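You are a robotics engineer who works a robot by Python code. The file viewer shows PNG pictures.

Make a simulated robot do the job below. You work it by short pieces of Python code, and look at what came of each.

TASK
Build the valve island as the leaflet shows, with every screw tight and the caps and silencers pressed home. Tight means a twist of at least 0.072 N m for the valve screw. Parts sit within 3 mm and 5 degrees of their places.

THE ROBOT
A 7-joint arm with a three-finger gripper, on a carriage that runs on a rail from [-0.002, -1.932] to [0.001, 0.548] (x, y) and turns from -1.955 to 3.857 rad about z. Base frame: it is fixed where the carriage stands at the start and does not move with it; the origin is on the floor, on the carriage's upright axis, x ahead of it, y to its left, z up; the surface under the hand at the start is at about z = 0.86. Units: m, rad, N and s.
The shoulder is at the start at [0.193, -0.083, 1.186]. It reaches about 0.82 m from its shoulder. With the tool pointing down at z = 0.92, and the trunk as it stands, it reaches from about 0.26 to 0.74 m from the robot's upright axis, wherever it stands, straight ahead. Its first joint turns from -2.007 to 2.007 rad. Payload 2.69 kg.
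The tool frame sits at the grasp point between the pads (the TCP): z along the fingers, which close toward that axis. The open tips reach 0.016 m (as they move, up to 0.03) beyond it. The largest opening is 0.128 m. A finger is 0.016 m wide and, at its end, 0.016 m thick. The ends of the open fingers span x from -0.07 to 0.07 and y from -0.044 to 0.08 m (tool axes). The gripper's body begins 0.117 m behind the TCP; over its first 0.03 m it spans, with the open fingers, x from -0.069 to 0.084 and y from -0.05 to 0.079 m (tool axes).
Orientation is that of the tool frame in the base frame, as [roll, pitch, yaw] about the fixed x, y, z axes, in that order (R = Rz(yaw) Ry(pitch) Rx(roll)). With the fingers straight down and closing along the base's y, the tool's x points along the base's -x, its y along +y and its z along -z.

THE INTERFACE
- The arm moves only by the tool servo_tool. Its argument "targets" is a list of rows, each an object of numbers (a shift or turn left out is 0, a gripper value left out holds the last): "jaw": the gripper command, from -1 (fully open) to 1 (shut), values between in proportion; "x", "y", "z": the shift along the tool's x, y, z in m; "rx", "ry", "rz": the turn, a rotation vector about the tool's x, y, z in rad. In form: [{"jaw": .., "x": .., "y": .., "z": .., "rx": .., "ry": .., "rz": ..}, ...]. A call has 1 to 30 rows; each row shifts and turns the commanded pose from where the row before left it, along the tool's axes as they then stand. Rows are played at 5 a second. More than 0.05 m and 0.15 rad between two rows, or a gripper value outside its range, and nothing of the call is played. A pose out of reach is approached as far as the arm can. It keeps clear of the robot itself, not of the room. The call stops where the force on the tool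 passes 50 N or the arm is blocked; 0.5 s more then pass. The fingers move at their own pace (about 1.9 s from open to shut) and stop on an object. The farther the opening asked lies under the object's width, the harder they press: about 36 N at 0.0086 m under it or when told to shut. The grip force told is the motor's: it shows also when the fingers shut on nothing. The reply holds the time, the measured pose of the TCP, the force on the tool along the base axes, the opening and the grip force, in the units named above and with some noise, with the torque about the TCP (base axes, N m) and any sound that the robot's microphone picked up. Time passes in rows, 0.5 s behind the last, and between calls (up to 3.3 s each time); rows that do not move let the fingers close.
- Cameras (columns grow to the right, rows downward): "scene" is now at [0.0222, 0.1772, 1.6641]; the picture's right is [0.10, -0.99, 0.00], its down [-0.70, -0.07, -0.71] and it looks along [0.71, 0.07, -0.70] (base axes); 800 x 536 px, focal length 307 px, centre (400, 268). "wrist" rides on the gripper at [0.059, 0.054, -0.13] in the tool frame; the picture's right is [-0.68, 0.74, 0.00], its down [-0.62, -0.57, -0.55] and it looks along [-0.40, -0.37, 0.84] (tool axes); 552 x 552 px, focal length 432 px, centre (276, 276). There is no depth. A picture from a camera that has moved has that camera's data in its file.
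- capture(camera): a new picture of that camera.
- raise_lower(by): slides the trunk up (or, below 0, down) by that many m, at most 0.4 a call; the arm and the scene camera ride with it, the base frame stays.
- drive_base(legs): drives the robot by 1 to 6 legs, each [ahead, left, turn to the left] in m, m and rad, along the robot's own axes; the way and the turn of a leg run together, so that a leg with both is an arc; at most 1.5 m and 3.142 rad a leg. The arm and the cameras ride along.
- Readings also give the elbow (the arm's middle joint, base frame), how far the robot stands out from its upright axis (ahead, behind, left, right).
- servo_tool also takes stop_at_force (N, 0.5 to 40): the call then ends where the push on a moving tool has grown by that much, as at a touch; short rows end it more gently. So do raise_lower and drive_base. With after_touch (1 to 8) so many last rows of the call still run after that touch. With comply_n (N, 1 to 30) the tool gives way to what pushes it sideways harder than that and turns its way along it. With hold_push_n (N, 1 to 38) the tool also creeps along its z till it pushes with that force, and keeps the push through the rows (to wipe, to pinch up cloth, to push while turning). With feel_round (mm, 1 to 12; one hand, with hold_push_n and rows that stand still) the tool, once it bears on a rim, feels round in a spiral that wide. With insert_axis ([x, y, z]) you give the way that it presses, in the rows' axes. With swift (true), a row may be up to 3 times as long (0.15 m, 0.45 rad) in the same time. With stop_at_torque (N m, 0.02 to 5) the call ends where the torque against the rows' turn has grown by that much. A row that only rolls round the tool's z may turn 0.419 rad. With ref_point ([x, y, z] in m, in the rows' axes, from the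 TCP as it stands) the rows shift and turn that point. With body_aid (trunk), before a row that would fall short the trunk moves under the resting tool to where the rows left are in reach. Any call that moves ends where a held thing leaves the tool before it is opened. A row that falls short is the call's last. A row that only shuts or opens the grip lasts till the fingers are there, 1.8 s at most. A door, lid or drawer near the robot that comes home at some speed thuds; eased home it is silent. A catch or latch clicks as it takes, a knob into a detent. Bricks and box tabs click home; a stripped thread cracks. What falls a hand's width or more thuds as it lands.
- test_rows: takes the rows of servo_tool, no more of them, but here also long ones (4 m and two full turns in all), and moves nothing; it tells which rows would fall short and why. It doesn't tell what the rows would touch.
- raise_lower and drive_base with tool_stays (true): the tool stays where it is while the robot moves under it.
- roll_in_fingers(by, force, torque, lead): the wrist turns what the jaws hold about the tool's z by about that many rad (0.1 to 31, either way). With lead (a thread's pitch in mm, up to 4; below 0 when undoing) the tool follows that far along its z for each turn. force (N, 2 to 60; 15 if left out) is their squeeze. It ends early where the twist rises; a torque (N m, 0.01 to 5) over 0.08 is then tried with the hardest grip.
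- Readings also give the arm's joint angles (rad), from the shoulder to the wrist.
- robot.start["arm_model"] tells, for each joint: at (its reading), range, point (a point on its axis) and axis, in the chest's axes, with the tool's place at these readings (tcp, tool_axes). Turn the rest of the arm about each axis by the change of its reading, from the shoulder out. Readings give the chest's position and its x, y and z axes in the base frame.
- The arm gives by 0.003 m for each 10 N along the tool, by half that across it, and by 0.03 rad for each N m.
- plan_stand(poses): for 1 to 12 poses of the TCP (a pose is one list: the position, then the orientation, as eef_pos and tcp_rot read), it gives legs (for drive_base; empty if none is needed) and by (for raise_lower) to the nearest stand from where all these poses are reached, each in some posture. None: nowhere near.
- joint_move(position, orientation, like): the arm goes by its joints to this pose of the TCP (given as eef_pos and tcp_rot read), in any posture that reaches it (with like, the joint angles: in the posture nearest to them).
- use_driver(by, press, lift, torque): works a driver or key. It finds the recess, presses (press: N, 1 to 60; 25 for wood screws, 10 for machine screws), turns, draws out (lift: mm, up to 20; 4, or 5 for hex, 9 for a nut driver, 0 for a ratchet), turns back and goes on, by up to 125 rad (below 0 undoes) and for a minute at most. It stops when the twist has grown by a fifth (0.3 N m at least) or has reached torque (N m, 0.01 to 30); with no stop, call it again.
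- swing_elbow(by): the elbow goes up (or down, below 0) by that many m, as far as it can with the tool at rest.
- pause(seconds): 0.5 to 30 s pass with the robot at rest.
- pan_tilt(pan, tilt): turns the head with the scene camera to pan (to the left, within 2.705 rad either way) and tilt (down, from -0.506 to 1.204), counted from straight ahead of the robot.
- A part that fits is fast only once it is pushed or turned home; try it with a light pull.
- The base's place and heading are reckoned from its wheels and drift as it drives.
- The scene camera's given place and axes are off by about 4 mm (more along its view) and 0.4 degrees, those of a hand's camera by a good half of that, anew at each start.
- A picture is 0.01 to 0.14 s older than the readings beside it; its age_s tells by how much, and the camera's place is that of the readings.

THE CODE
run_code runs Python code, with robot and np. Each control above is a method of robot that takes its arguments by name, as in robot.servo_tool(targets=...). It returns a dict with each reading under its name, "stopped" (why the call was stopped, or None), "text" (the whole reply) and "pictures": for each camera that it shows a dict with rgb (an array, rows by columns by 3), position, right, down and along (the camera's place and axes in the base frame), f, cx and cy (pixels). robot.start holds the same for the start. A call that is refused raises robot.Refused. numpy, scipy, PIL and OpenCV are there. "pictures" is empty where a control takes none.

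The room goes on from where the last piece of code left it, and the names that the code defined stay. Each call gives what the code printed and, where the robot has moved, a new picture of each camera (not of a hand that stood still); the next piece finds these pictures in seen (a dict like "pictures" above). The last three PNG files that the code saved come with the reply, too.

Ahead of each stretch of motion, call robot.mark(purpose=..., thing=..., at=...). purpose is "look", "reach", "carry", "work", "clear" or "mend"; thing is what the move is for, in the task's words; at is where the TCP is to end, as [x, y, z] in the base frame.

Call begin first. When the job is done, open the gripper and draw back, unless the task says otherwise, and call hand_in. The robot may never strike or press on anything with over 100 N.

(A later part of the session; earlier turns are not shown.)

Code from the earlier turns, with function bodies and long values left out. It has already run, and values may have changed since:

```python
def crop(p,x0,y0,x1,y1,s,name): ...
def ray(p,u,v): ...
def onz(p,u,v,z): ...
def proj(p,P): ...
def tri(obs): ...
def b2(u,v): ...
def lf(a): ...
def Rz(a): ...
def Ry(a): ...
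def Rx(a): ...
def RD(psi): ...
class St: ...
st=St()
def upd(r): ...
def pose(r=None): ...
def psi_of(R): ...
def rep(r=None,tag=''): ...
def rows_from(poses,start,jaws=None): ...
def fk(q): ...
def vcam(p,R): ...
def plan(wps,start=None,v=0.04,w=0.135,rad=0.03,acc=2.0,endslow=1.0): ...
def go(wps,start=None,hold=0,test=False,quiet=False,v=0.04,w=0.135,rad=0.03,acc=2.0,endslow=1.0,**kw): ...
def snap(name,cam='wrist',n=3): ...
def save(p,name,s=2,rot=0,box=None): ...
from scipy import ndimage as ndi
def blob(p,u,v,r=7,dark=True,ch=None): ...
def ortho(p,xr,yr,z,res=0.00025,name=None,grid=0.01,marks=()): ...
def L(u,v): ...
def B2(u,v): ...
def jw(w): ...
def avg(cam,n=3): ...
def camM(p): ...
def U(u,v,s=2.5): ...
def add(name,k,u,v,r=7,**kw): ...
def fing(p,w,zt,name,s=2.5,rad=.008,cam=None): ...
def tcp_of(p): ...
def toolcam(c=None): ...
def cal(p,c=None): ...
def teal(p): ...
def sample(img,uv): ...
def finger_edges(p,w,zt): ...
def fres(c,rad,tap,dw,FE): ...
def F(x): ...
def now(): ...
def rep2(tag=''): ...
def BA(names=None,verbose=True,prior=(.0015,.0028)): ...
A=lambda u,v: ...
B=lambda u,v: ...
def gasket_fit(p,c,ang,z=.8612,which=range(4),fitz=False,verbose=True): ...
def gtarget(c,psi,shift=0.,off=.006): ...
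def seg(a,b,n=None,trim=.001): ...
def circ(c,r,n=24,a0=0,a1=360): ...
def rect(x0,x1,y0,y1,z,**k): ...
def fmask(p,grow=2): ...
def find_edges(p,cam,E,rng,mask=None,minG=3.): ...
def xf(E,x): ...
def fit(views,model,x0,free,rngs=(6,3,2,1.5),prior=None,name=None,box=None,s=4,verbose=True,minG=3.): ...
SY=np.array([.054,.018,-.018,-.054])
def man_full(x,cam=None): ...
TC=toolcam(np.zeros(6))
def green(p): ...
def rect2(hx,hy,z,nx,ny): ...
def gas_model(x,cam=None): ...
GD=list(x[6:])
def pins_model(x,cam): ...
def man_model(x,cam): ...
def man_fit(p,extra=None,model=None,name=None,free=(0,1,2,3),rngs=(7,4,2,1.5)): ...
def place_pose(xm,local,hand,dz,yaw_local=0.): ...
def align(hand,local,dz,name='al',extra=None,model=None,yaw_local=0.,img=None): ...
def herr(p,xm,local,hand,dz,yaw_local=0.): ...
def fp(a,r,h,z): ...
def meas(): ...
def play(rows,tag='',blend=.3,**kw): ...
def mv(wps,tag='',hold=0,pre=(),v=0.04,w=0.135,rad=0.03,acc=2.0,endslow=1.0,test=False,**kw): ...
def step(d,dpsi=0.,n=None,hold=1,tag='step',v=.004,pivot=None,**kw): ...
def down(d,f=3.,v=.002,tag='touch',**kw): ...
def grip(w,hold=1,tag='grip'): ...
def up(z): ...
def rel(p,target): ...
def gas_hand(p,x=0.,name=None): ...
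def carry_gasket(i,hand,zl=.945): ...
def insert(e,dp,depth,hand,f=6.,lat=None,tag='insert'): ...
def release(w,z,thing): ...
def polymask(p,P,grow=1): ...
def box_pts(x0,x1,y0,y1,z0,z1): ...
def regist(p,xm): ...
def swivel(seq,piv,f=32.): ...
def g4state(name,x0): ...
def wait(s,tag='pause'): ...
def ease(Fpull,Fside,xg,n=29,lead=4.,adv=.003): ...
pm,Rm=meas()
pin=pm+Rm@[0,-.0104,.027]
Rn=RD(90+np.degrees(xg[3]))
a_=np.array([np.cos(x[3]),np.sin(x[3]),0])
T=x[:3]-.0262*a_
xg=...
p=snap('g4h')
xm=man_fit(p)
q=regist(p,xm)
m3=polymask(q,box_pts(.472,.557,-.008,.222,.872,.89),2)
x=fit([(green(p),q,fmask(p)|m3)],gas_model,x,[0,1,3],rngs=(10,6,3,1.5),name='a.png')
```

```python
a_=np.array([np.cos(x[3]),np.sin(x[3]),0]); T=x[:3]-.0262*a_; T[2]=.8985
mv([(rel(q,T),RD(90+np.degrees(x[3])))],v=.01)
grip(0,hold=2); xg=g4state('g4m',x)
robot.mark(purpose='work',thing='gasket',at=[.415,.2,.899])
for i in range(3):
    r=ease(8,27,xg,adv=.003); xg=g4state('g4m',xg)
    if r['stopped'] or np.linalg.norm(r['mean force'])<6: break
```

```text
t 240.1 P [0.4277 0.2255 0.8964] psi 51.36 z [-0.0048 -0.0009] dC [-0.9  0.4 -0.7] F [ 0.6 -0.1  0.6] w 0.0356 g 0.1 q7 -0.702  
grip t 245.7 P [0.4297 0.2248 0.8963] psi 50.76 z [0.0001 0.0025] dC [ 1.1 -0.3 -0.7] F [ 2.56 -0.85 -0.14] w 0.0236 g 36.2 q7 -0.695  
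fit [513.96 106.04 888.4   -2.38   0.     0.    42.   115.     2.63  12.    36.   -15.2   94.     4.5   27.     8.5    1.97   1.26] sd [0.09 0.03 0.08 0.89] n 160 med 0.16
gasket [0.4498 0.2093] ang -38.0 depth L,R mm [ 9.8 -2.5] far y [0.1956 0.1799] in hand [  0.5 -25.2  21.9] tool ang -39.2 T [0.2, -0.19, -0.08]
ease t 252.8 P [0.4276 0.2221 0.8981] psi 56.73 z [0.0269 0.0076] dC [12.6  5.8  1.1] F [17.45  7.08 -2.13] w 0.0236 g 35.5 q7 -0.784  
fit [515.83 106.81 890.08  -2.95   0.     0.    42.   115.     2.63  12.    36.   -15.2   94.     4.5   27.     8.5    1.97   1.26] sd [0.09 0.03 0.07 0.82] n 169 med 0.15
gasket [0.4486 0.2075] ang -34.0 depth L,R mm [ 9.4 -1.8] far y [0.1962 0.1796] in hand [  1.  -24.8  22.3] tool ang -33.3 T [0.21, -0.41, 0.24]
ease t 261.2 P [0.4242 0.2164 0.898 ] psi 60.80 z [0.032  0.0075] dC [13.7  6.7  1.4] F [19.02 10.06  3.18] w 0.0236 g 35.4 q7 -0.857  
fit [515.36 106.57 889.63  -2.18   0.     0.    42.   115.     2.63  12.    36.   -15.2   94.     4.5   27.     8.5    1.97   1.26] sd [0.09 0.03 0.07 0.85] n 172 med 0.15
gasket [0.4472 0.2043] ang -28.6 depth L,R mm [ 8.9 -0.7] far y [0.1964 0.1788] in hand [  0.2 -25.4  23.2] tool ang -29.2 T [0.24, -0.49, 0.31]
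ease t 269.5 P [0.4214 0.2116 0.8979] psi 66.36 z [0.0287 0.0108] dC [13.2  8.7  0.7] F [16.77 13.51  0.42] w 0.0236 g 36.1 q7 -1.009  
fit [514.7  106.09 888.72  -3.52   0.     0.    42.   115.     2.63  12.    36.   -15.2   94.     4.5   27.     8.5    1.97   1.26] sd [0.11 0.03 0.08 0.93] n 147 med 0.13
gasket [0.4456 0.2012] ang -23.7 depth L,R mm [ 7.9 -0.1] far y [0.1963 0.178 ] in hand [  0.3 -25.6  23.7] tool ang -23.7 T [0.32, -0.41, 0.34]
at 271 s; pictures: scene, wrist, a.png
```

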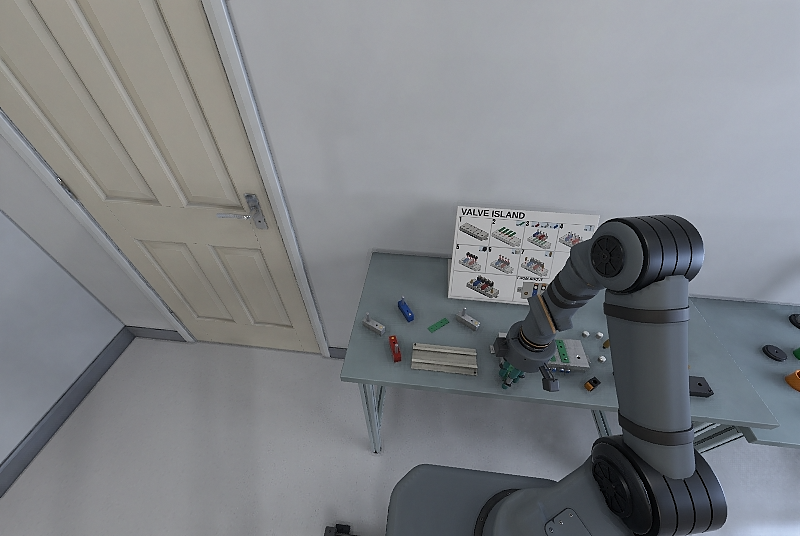

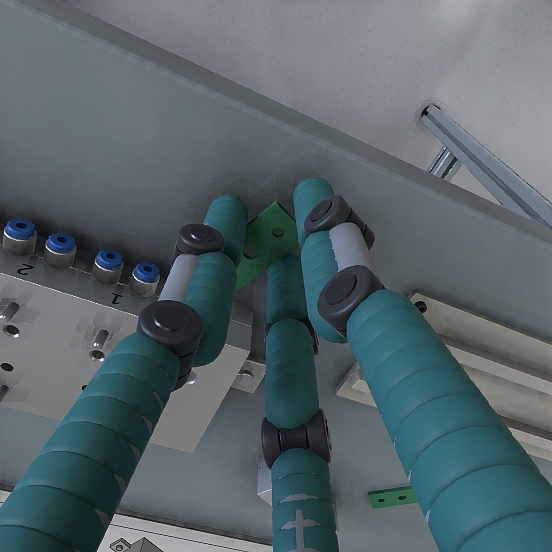

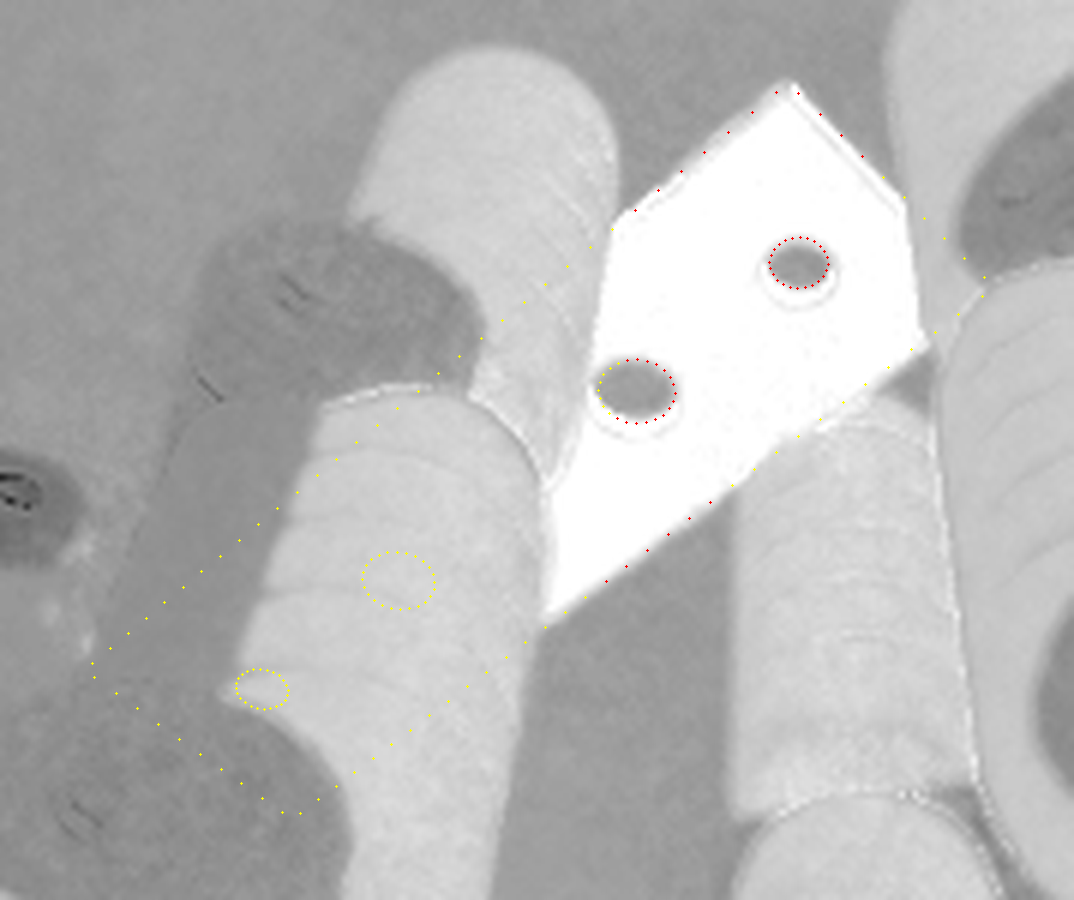

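```python
for i in range(4):
    r=ease(9,27,xg,adv=.003); xg=g4state('g4m',xg)
    if r['stopped'] or np.linalg.norm(r['mean force'])<6 or np.degrees(xg[3])>8: break
```

```text
ease t 278.5 P [0.4195 0.207  0.8982] psi 71.36 z [0.0283 0.0149] dC [14.2 10.2  0.9] F [16.01 18.74  2.22] w 0.0236 g 35.8 q7 -1.15  
fit [516.47 106.36 889.85  -2.98   0.     0.    42.   115.     2.63  12.    36.   -15.2   94.     4.5   27.     8.5    1.97   1.26] sd [0.13 0.03 0.09 0.97] n 150 med 0.11
gasket [0.4438 0.1985] ang -19.1 depth L,R mm [ 6.3 -0.2] far y [0.1966 0.1777] in hand [  0.4 -25.5  23.7] tool ang -18.6 T [0.45, -0.46, 0.33]
ease t 286.9 P [0.4167 0.2014 0.8994] psi 76.03 z [0.0273 0.0101] dC [13.2  9.4  1.7] F [15.3  19.06  0.62] w 0.0236 g 35.6 q7 -1.216  
fit [514.61 105.54 889.43  -4.2    0.     0.    42.   115.     2.63  12.    36.   -15.2   94.     4.5   27.     8.5    1.97   1.26] sd [0.14 0.03 0.09 0.97] n 151 med 0.14
gasket [0.4424 0.1959] ang -15.0 depth L,R mm [ 5.  -0.1] far y [0.1965 0.1772] in hand [  0.2 -25.7  24.5] tool ang -14.0 T [0.48, -0.38, 0.28]
ease t 295.0 P [0.4151 0.1965 0.9005] psi 80.19 z [0.026  0.0145] dC [12.8  9.7  2.7] F [14.57 19.54  5.29] w 0.0236 g 35.7 q7 -1.34  
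fit [514.56 106.76 889.58  -2.4    0.     0.    42.   115.     2.63  12.    36.   -15.2   94.     4.5   27.     8.5    1.97   1.26] sd [0.12 0.03 0.08 0.93] n 161 med 0.12
gasket [0.4395 0.1915] ang -8.5 depth L,R mm [ 1.8 -1.2] far y [0.1962 0.1764] in hand [  0.5 -25.2  22. ] tool ang -9.8 T [0.48, -0.41, 0.33]
ease t 303.6 P [0.405  0.1846 0.8992] psi 85.73 z [0.0017 0.0023] dC [2.4 3.9 0.3] F [0.77 3.67 0.63] w 0.0236 g 35.7 q7 -1.407  
fit [515.63 107.11 889.41  -2.33   0.     0.    42.   115.     2.63  12.    36.   -15.2   94.     4.5   27.     8.5    1.97   1.26] sd [0.13 0.04 0.08 0.91] n 168 med 0.12
gasket [0.4322 0.184 ] ang 0.9 depth L,R mm [-6.7 -6.4] far y [0.1945 0.1746] in hand [ -1.6 -26.8  24.1] tool ang -4.3 T [0.1, -0.06, 0.25]
at 305 s; pictures: scene, wrist, a.png
```

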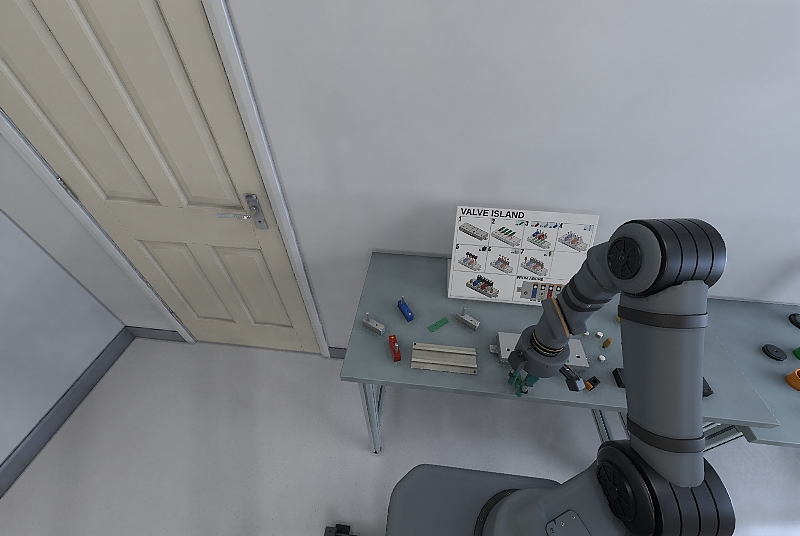

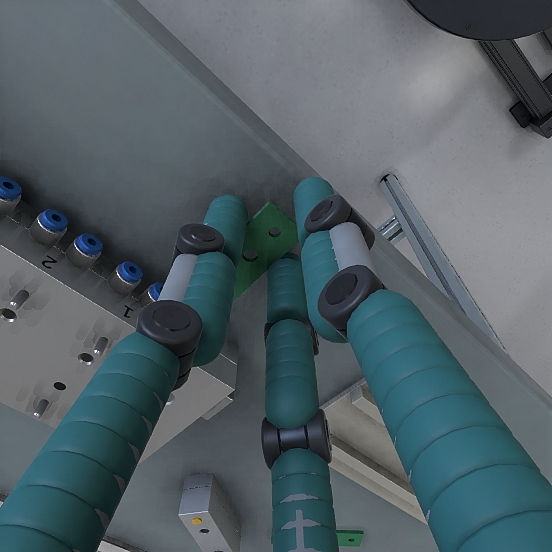

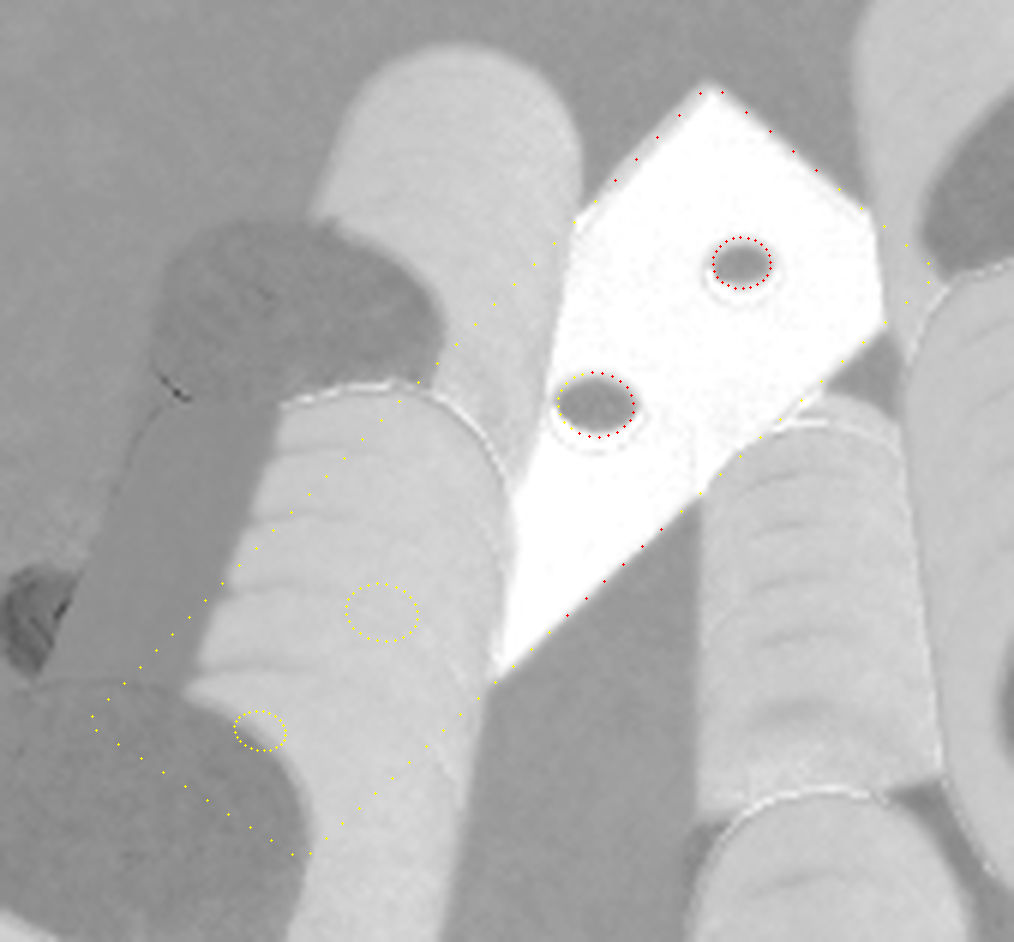

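```python
robot.mark(purpose='mend',thing='gasket',at=[.411,.246,.891])
mv([([.400,.195,.901],RD(86)),([.405,.225,.903],RD(86)),([.411,.246,.900],RD(86))],v=.015,hold=2,rad=.012)
p=snap('g4o'); save(p,'b.png',5,0,(150,120,400,360))
x=fit([(green(p),TC,fmask(p))],gas_model,[-.001,-.026,.024,np.radians(-90-4),0,0]+GD,[0,1,3],rngs=(8,4,2,1.5),name='a.png')
x=fit([(green(p),TC,fmask(p))],gas_model,x,[0,1,2,3,4,5],rngs=(3,2,1.5),prior={2:.003})
```

```text
t 307.2 P [0.4135 0.2467 0.8995] psi 85.71 z [-0.0022  0.0011] dC [ 1.8  0.5 -0.3] F [-0.05  0.05 -0.29] w 0.0236 g 36.0 q7 -1.211  
fit [   -1.48   -27.06    24.   -1649.51     0.       0.      35.31    10.13     1.92     2.6     12.02] sd [0.09 0.07 5.48] n 54 med 0.40
fit [    0.32   -24.1     19.97 -1691.31  -118.28    37.29    35.31    10.13     1.92     2.6     12.02] sd [ 0.73  0.91  1.85 10.18 20.17 42.92] n 57 med 0.19
at 309 s; pictures: scene, wrist, b.png, a.png
```

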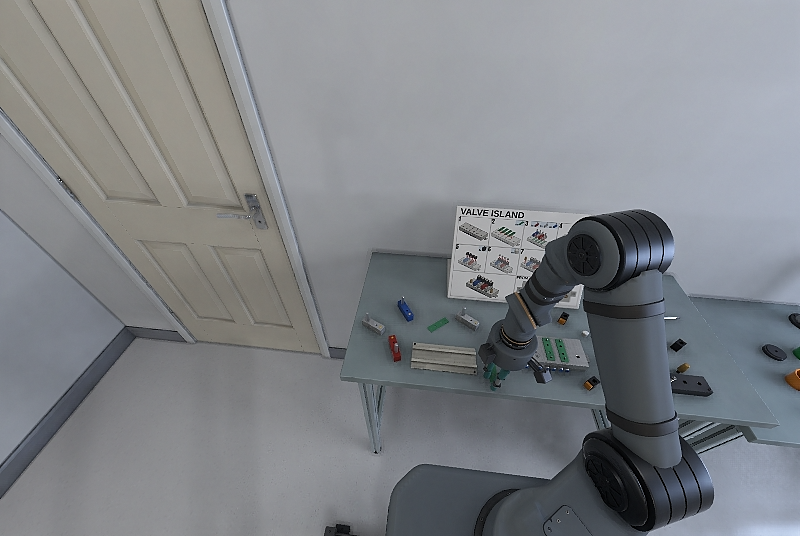

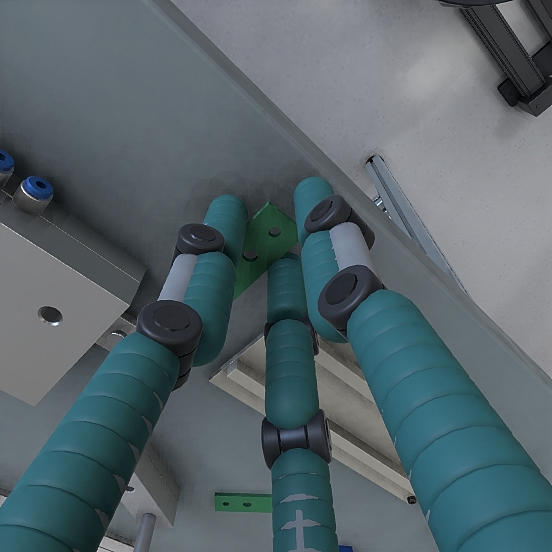

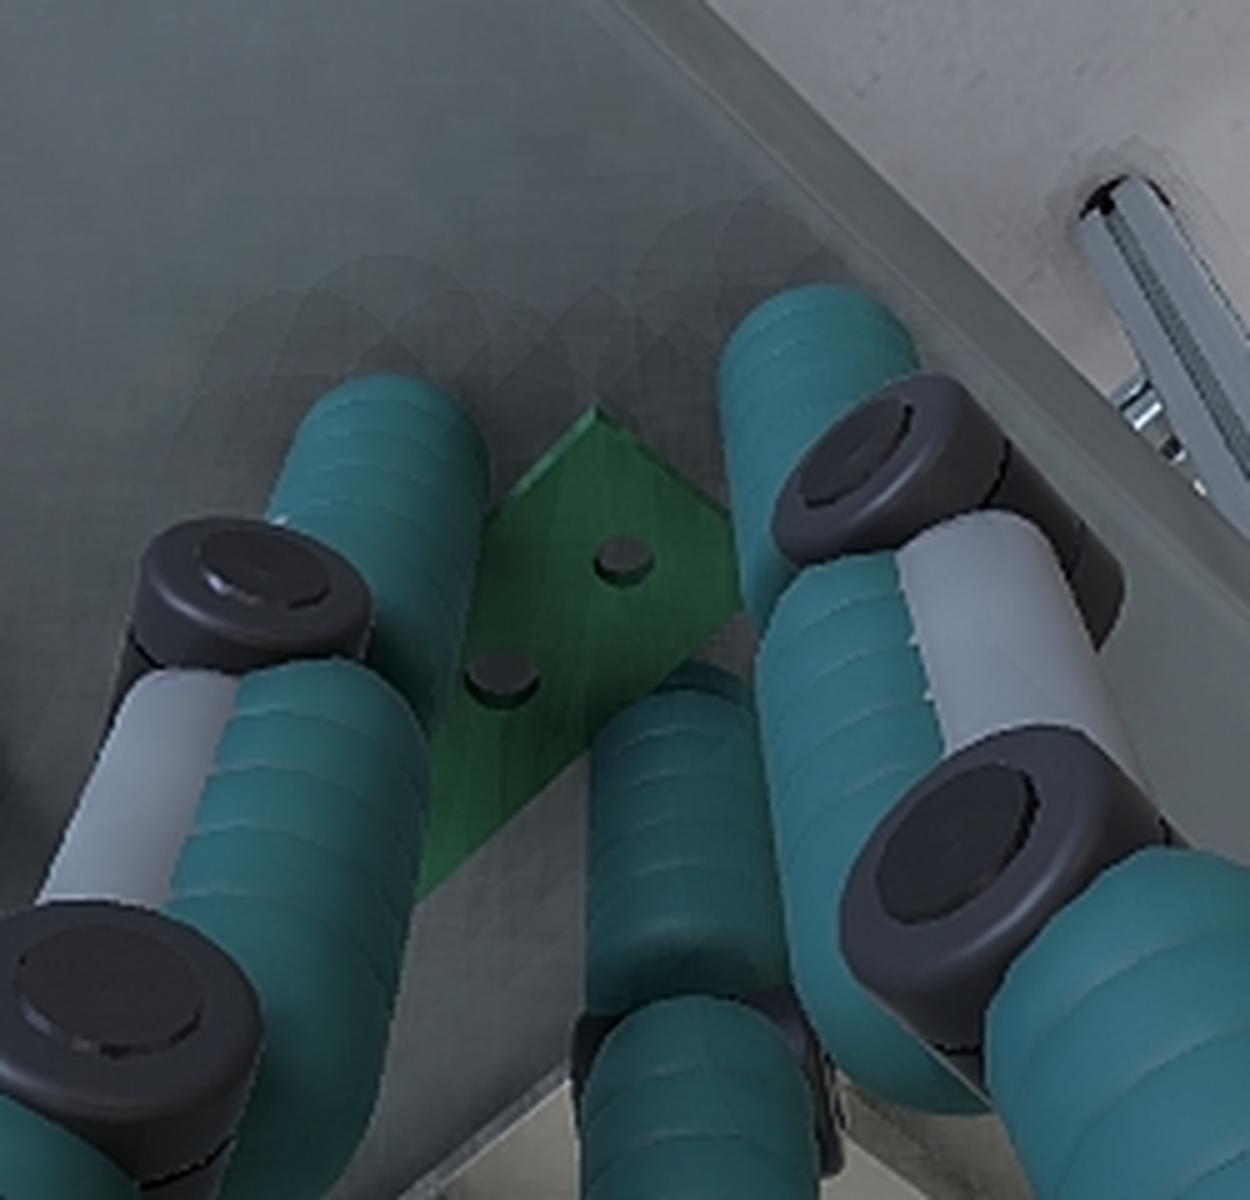

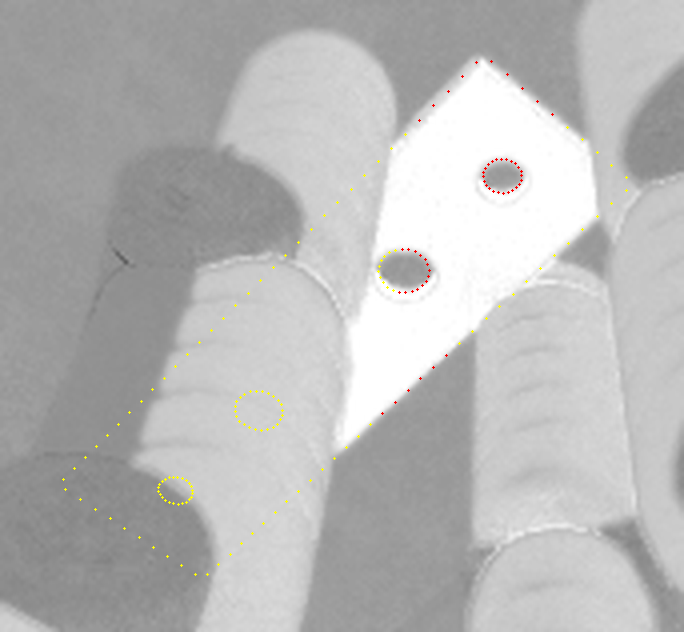

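```python
step([0,0,-.0075],v=.004,hold=0)
mv([(up(.905),st.C[1],jw(.040)),([.439,.240,.915],RD(0),jw(.044))],pre=[dict(jaw=jw(.034))],rad=.01,hold=1)
p=snap('g4p'); save(p,'b.png',2.5)
```

```text
step t 311.9 P [0.4128 0.2476 0.892 ] psi 85.71 z [-0.0019  0.0011] dC [ 0.7  1.  -0.2] F [-0.4  0.2 -0.3] w 0.0241 g 36.1 q7 -1.201  
 t 316.6 P [0.4402 0.2405 0.9156] psi -0.03 z [ 0.0021 -0.0019] dC [0.9 0.3 0.4] F [ 0.2  0.4 -0.6] w 0.0432 g 0.1 q7 0.213
at 317 s; pictures: scene, wrist, b.png
```

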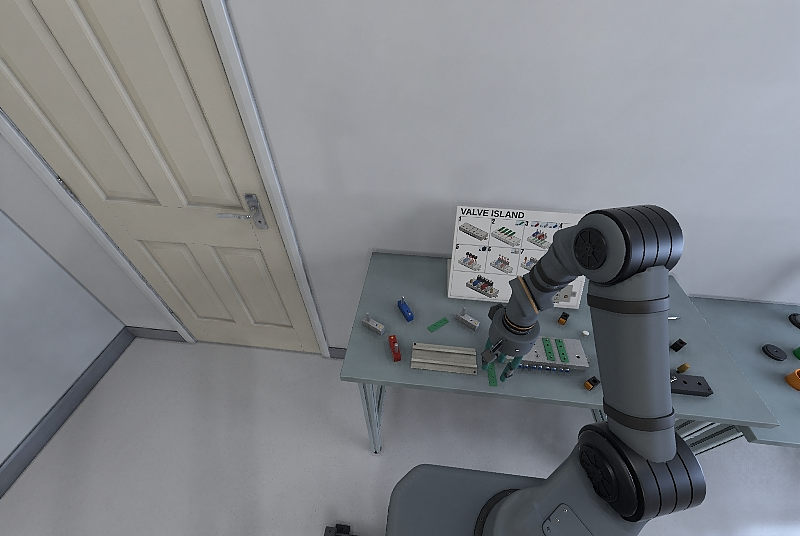

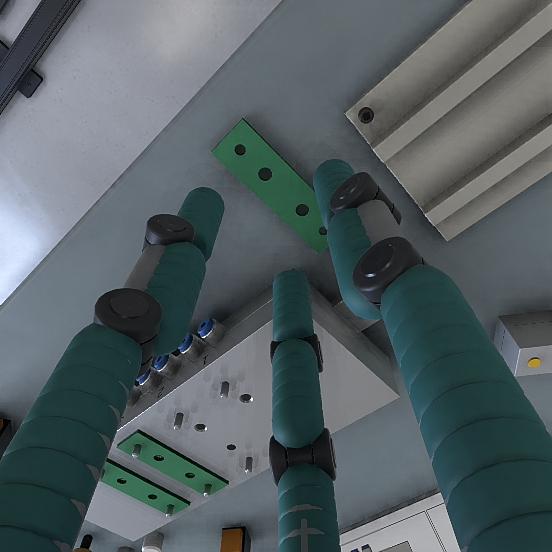

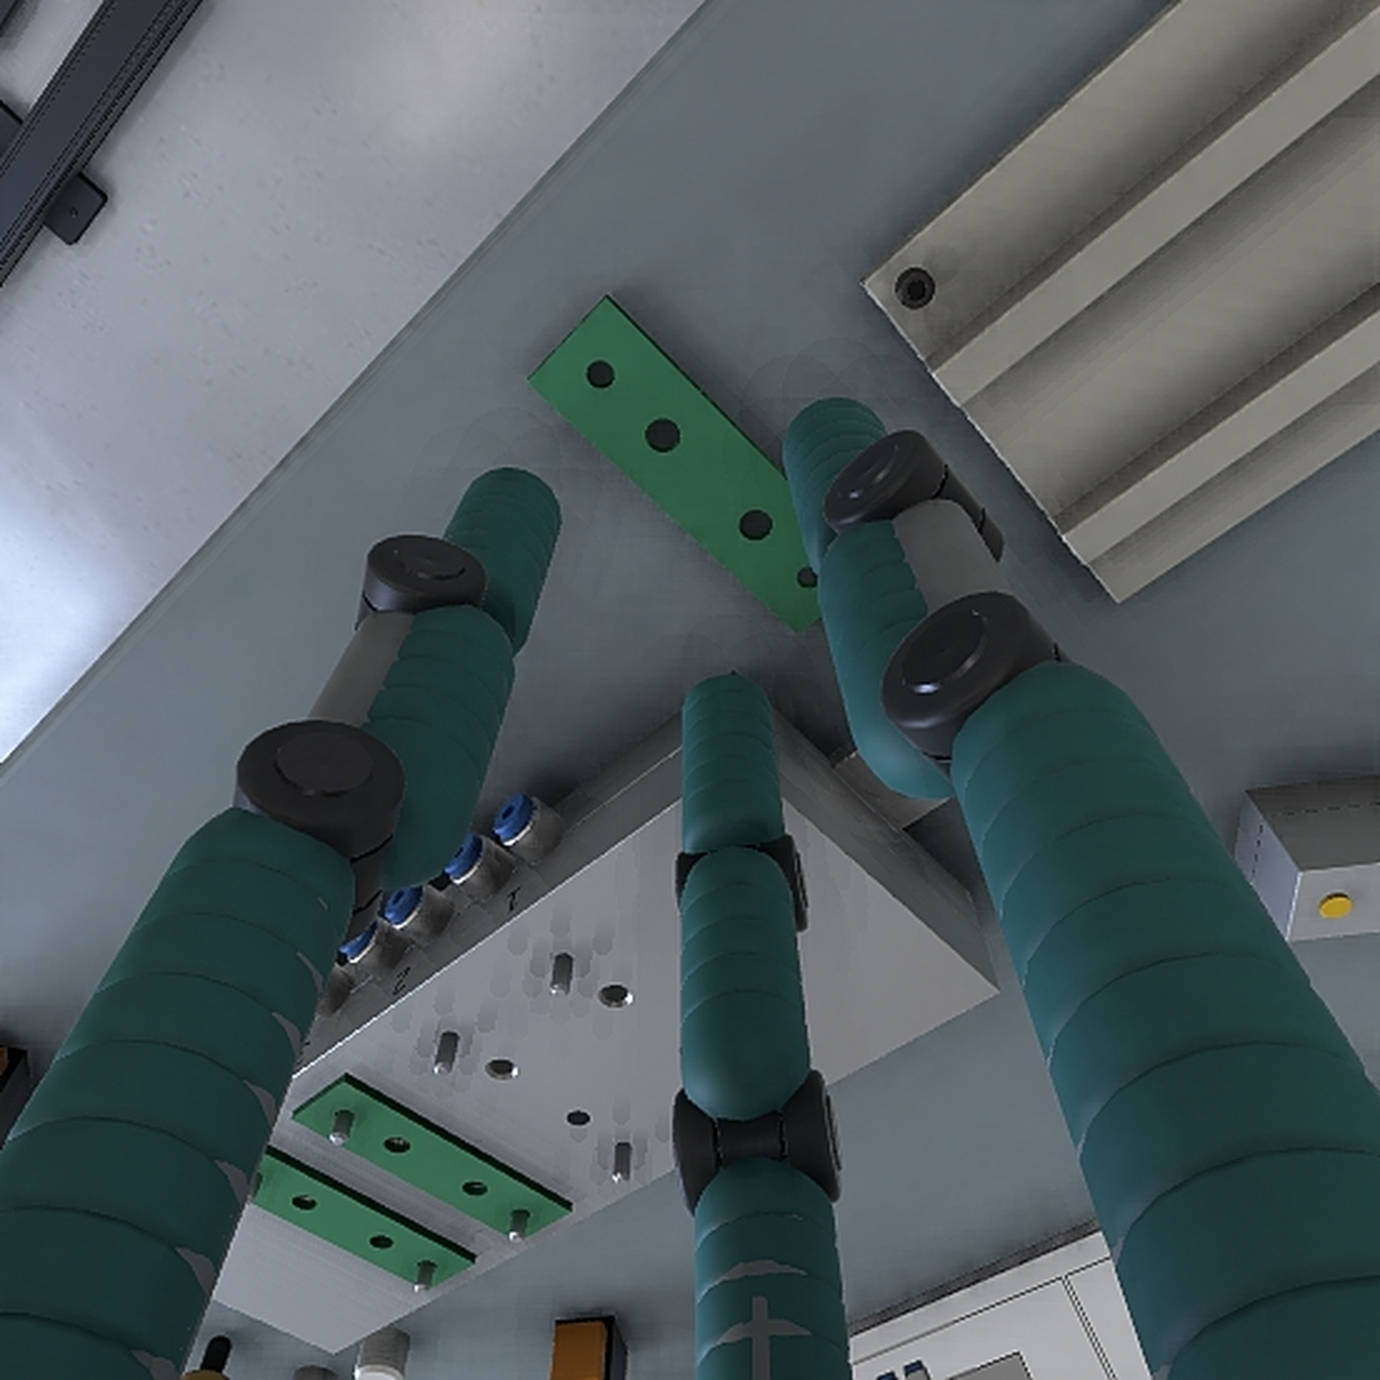

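```python
def pick_gasket(p,c,ang,shift=0.,z=.862):
    c,ang=gasket_fit(p,c,ang,z=z,which=(0,1,2))
    t=gtarget(c,ang,shift,.0066); t[2]=z+.0335; T=rel(p,t)
    robot.mark(purpose='reach',thing='gasket',at=[T[0],T[1],.891])
    r=mv([([T[0],T[1],max(T[2]+.008,(T[2]+st.C[0][2])/2)],RD(ang)),(T,RD(ang))],v=.02,rad=.008)
    p=snap('gx'); cc,aa=gasket_fit(p,c,ang,z=tcp_of(p)[0][2]-.0335,which=(0,1,2))
    if np.linalg.norm(cc-c)>.0035 or np.linalg.norm(r['wrist_force'])>3: print('CHECK'); return None
    down(.010,3.); grip(.027)
    p=snap('gy'); h=gas_hand(p,-shift); h[3]=.006; return h
xm=man_fit(p)
hand=pick_gasket(p,(.437,.248),1.5,shift=.005)
if hand and .030<st.r['gripper_width']<.034:
    p,xm,(e,dp)=carry_gasket(1,hand); gas_hand(p,hand[0]); save(p,'b.png',8,0,(180,120,340,280))
```

```text
fit [515.22 106.22 889.53  -0.93   0.     0.    42.   115.     2.63  12.    36.   -15.2   94.     4.5   27.     8.5    1.97   1.26] sd [0.11 0.09 0.12 0.98] n 227 med 0.25
gasket [0.4394 0.2458] ang 1.84 [] holes [(0, np.float64(4.7)), (1, np.float64(5.8)), (2, np.float64(5.7))] res [-0.  -0.   0.1  0.1 -0.  -0.1]
 t 317.5 P [0.4336 0.2404 0.8957] psi 1.91 z [ 0.0015 -0.0023] dC [-0.1  0.9  0.4] F [ 0.  -0.7 -0.3] w 0.0432 g 0.0 q7 0.215  
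gasket [0.4396 0.2461] ang 1.75 [] holes [(0, np.float64(4.6)), (1, np.float64(5.8)), (2, np.float64(5.7))] res [ 0.1  0.1  0.1  0.2 -0.3 -0.4]
touch t 318.9 P [0.4336 0.2409 0.8895] psi 1.82 z [ 0.0016 -0.0031] dC [-0.1  1.3  0. ] F [ 0.1 -0.6  0.3] w 0.0432 g 0.2 q7 0.218 STOP: stopped in row 5: the force on the tool changed by as much as was asked; the commanded pose now lies on the row's line, as far along as the tool got 
grip t 319.9 P [0.4337 0.2385 0.89  ] psi 1.80 z [ 0.0027 -0.0025] dC [-0.  -0.7  0.3] F [ 0.13  0.01 -0.07] w 0.0315 g 16.5 q7 0.215  
fit [-6.14  6.11 28.6   7.56  0.    0.   35.31 10.13  1.92  2.6  12.02] sd [0.04 0.07 3.36] n 84 med 0.26
 t 322.0 P [0.5093 0.1193 0.933 ] psi 0.27 z [-0.0035 -0.0017] dC [-0.1  0.3  0.9] F [-0.18 -0.38 -0.49] w 0.0315 g 16.5 q7 -0.251  
fit [515.07 107.47 889.87  -0.82   0.     0.    42.   115.     2.63  12.    36.   -15.2   94.     4.5   27.     8.5    1.97   1.26] sd [0.03 0.02 0.06 0.38] n 203 med 0.14
err mm [-0.1507  0.2504 -3.0619] dpsi 0.03 tilt [-0.004  -0.0019]
fit [-6.09  6.11 28.6  10.09  0.    0.   35.31 10.13  1.92  2.6  12.02] sd [0.05 0.07 3.14] n 85 med 0.28
at 322 s; pictures: scene, wrist, b.png
```

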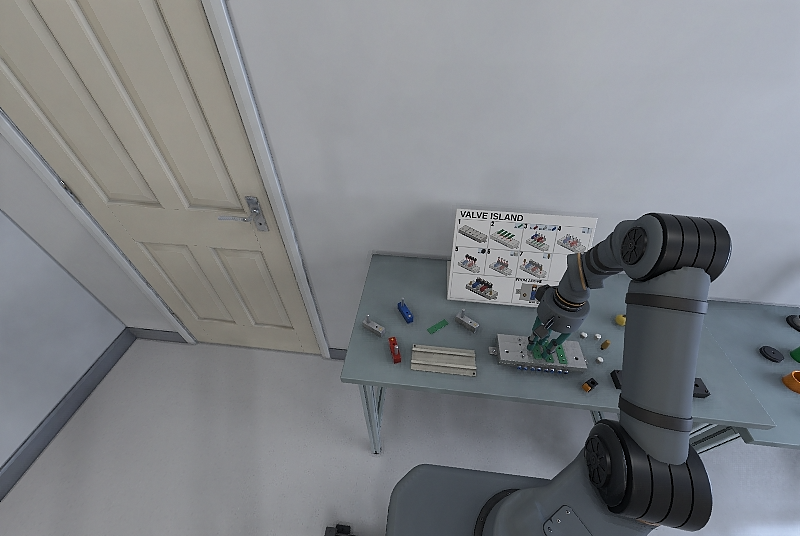

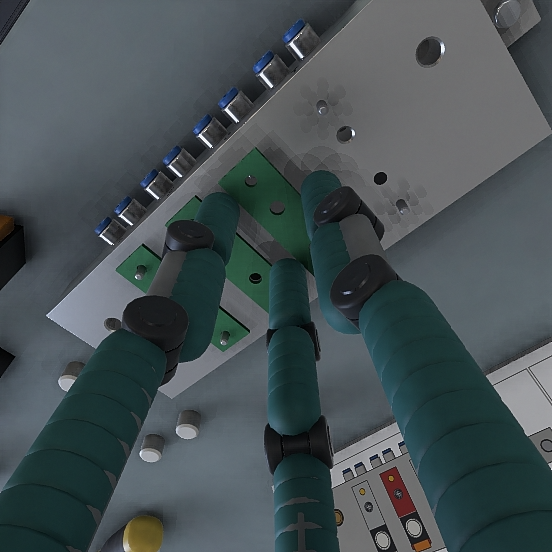

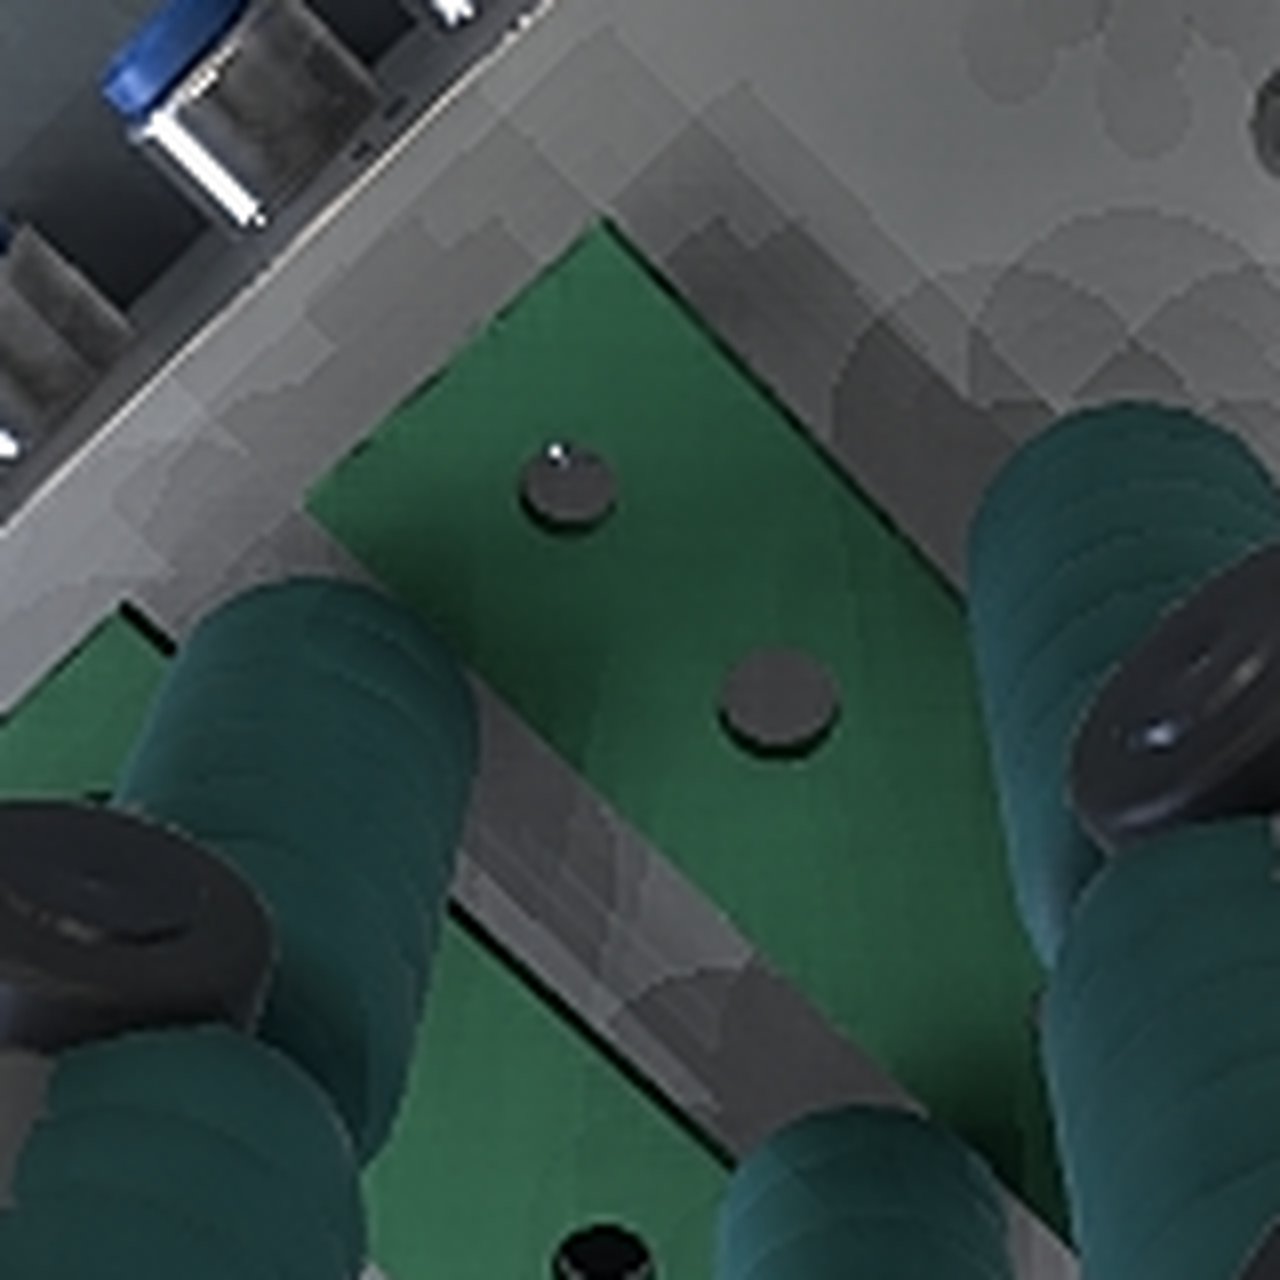

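```python
r=insert(e,0,.007,hand)
p=snap('hg1b'); xm=man_fit(p); herr(p,xm,(0,SY[1]),hand,.002); save(p,'b.png',6,0,(140,120,340,320))
if not r['stopped']:
    release(.040,.95,'gasket')
    s=snap('s4','scene'); 
    gm=green(s)['rgb'][...,0]>190; u=proj(s,[.585,.396,.862]); lab,n=ndi.label(gm); k=lab[int(u[1])-4:int(u[1])+5,int(u[0])-4:int(u[0])+5].max(); yy,xx=np.nonzero(lab==k)
    P=np.array([onz(s,a+.5,b+.5,.862)[:2] for a,b in zip(xx,yy)]); c1=P.mean(0); w_,v_=np.linalg.eigh(np.cov(P.T)); a1=(np.degrees(np.arctan2(v_[1,1],v_[0,1]))+90)%180-90; print(c1,a1,len(P))
    t=gtarget(c1,a1)
    robot.mark(purpose='reach',thing='gasket',at=[t[0],t[1],.891])
    mv([([.53,.18,.985],RD(-10),jw(.044)),([t[0],t[1],.985],RD(a1)),([t[0],t[1],.945],RD(a1))],acc=1.5,hold=1)
    p=snap('g1a'); save(p,'a.png',2.5)
```

```text
insert t 323.3 P [0.509  0.1203 0.9223] psi 0.19 z [-0.0033  0.001 ] dC [-0.2  0.7  0.2] F [-0.7 -0.3  0.4] w 0.0315 g 16.2 q7 -0.239  
fit [514.73 108.57 889.79  -4.75   0.     0.    42.   115.     2.63  12.    36.   -15.2   94.     4.5   27.     8.5    1.97   1.26] sd [0.03 0.03 0.09 0.41] n 214 med 0.24
err mm [ 0.0374 -0.1097 -2.1053] dpsi -0.05 tilt [-0.0035  0.0015]
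release t 324.7 P [0.5091 0.1199 0.9497] psi 0.23 z [-0.0005  0.0001] dC [-0.1  0.2 -0.2] F [-0.4 -0.3 -0.6] w 0.0395 g 0.1 q7 -0.265  
[0.5807 0.3977] -49.492886263962674 133
 t 327.2 P [0.5777 0.3935 0.9466] psi -49.52 z [0.0011 0.0027] dC [ 1.1 -0.2  1.1] F [-0.1  0.   0.5] w 0.0436 g 0.0 q7 1.075
at 327 s; pictures: scene, wrist, b.png, a.png
```

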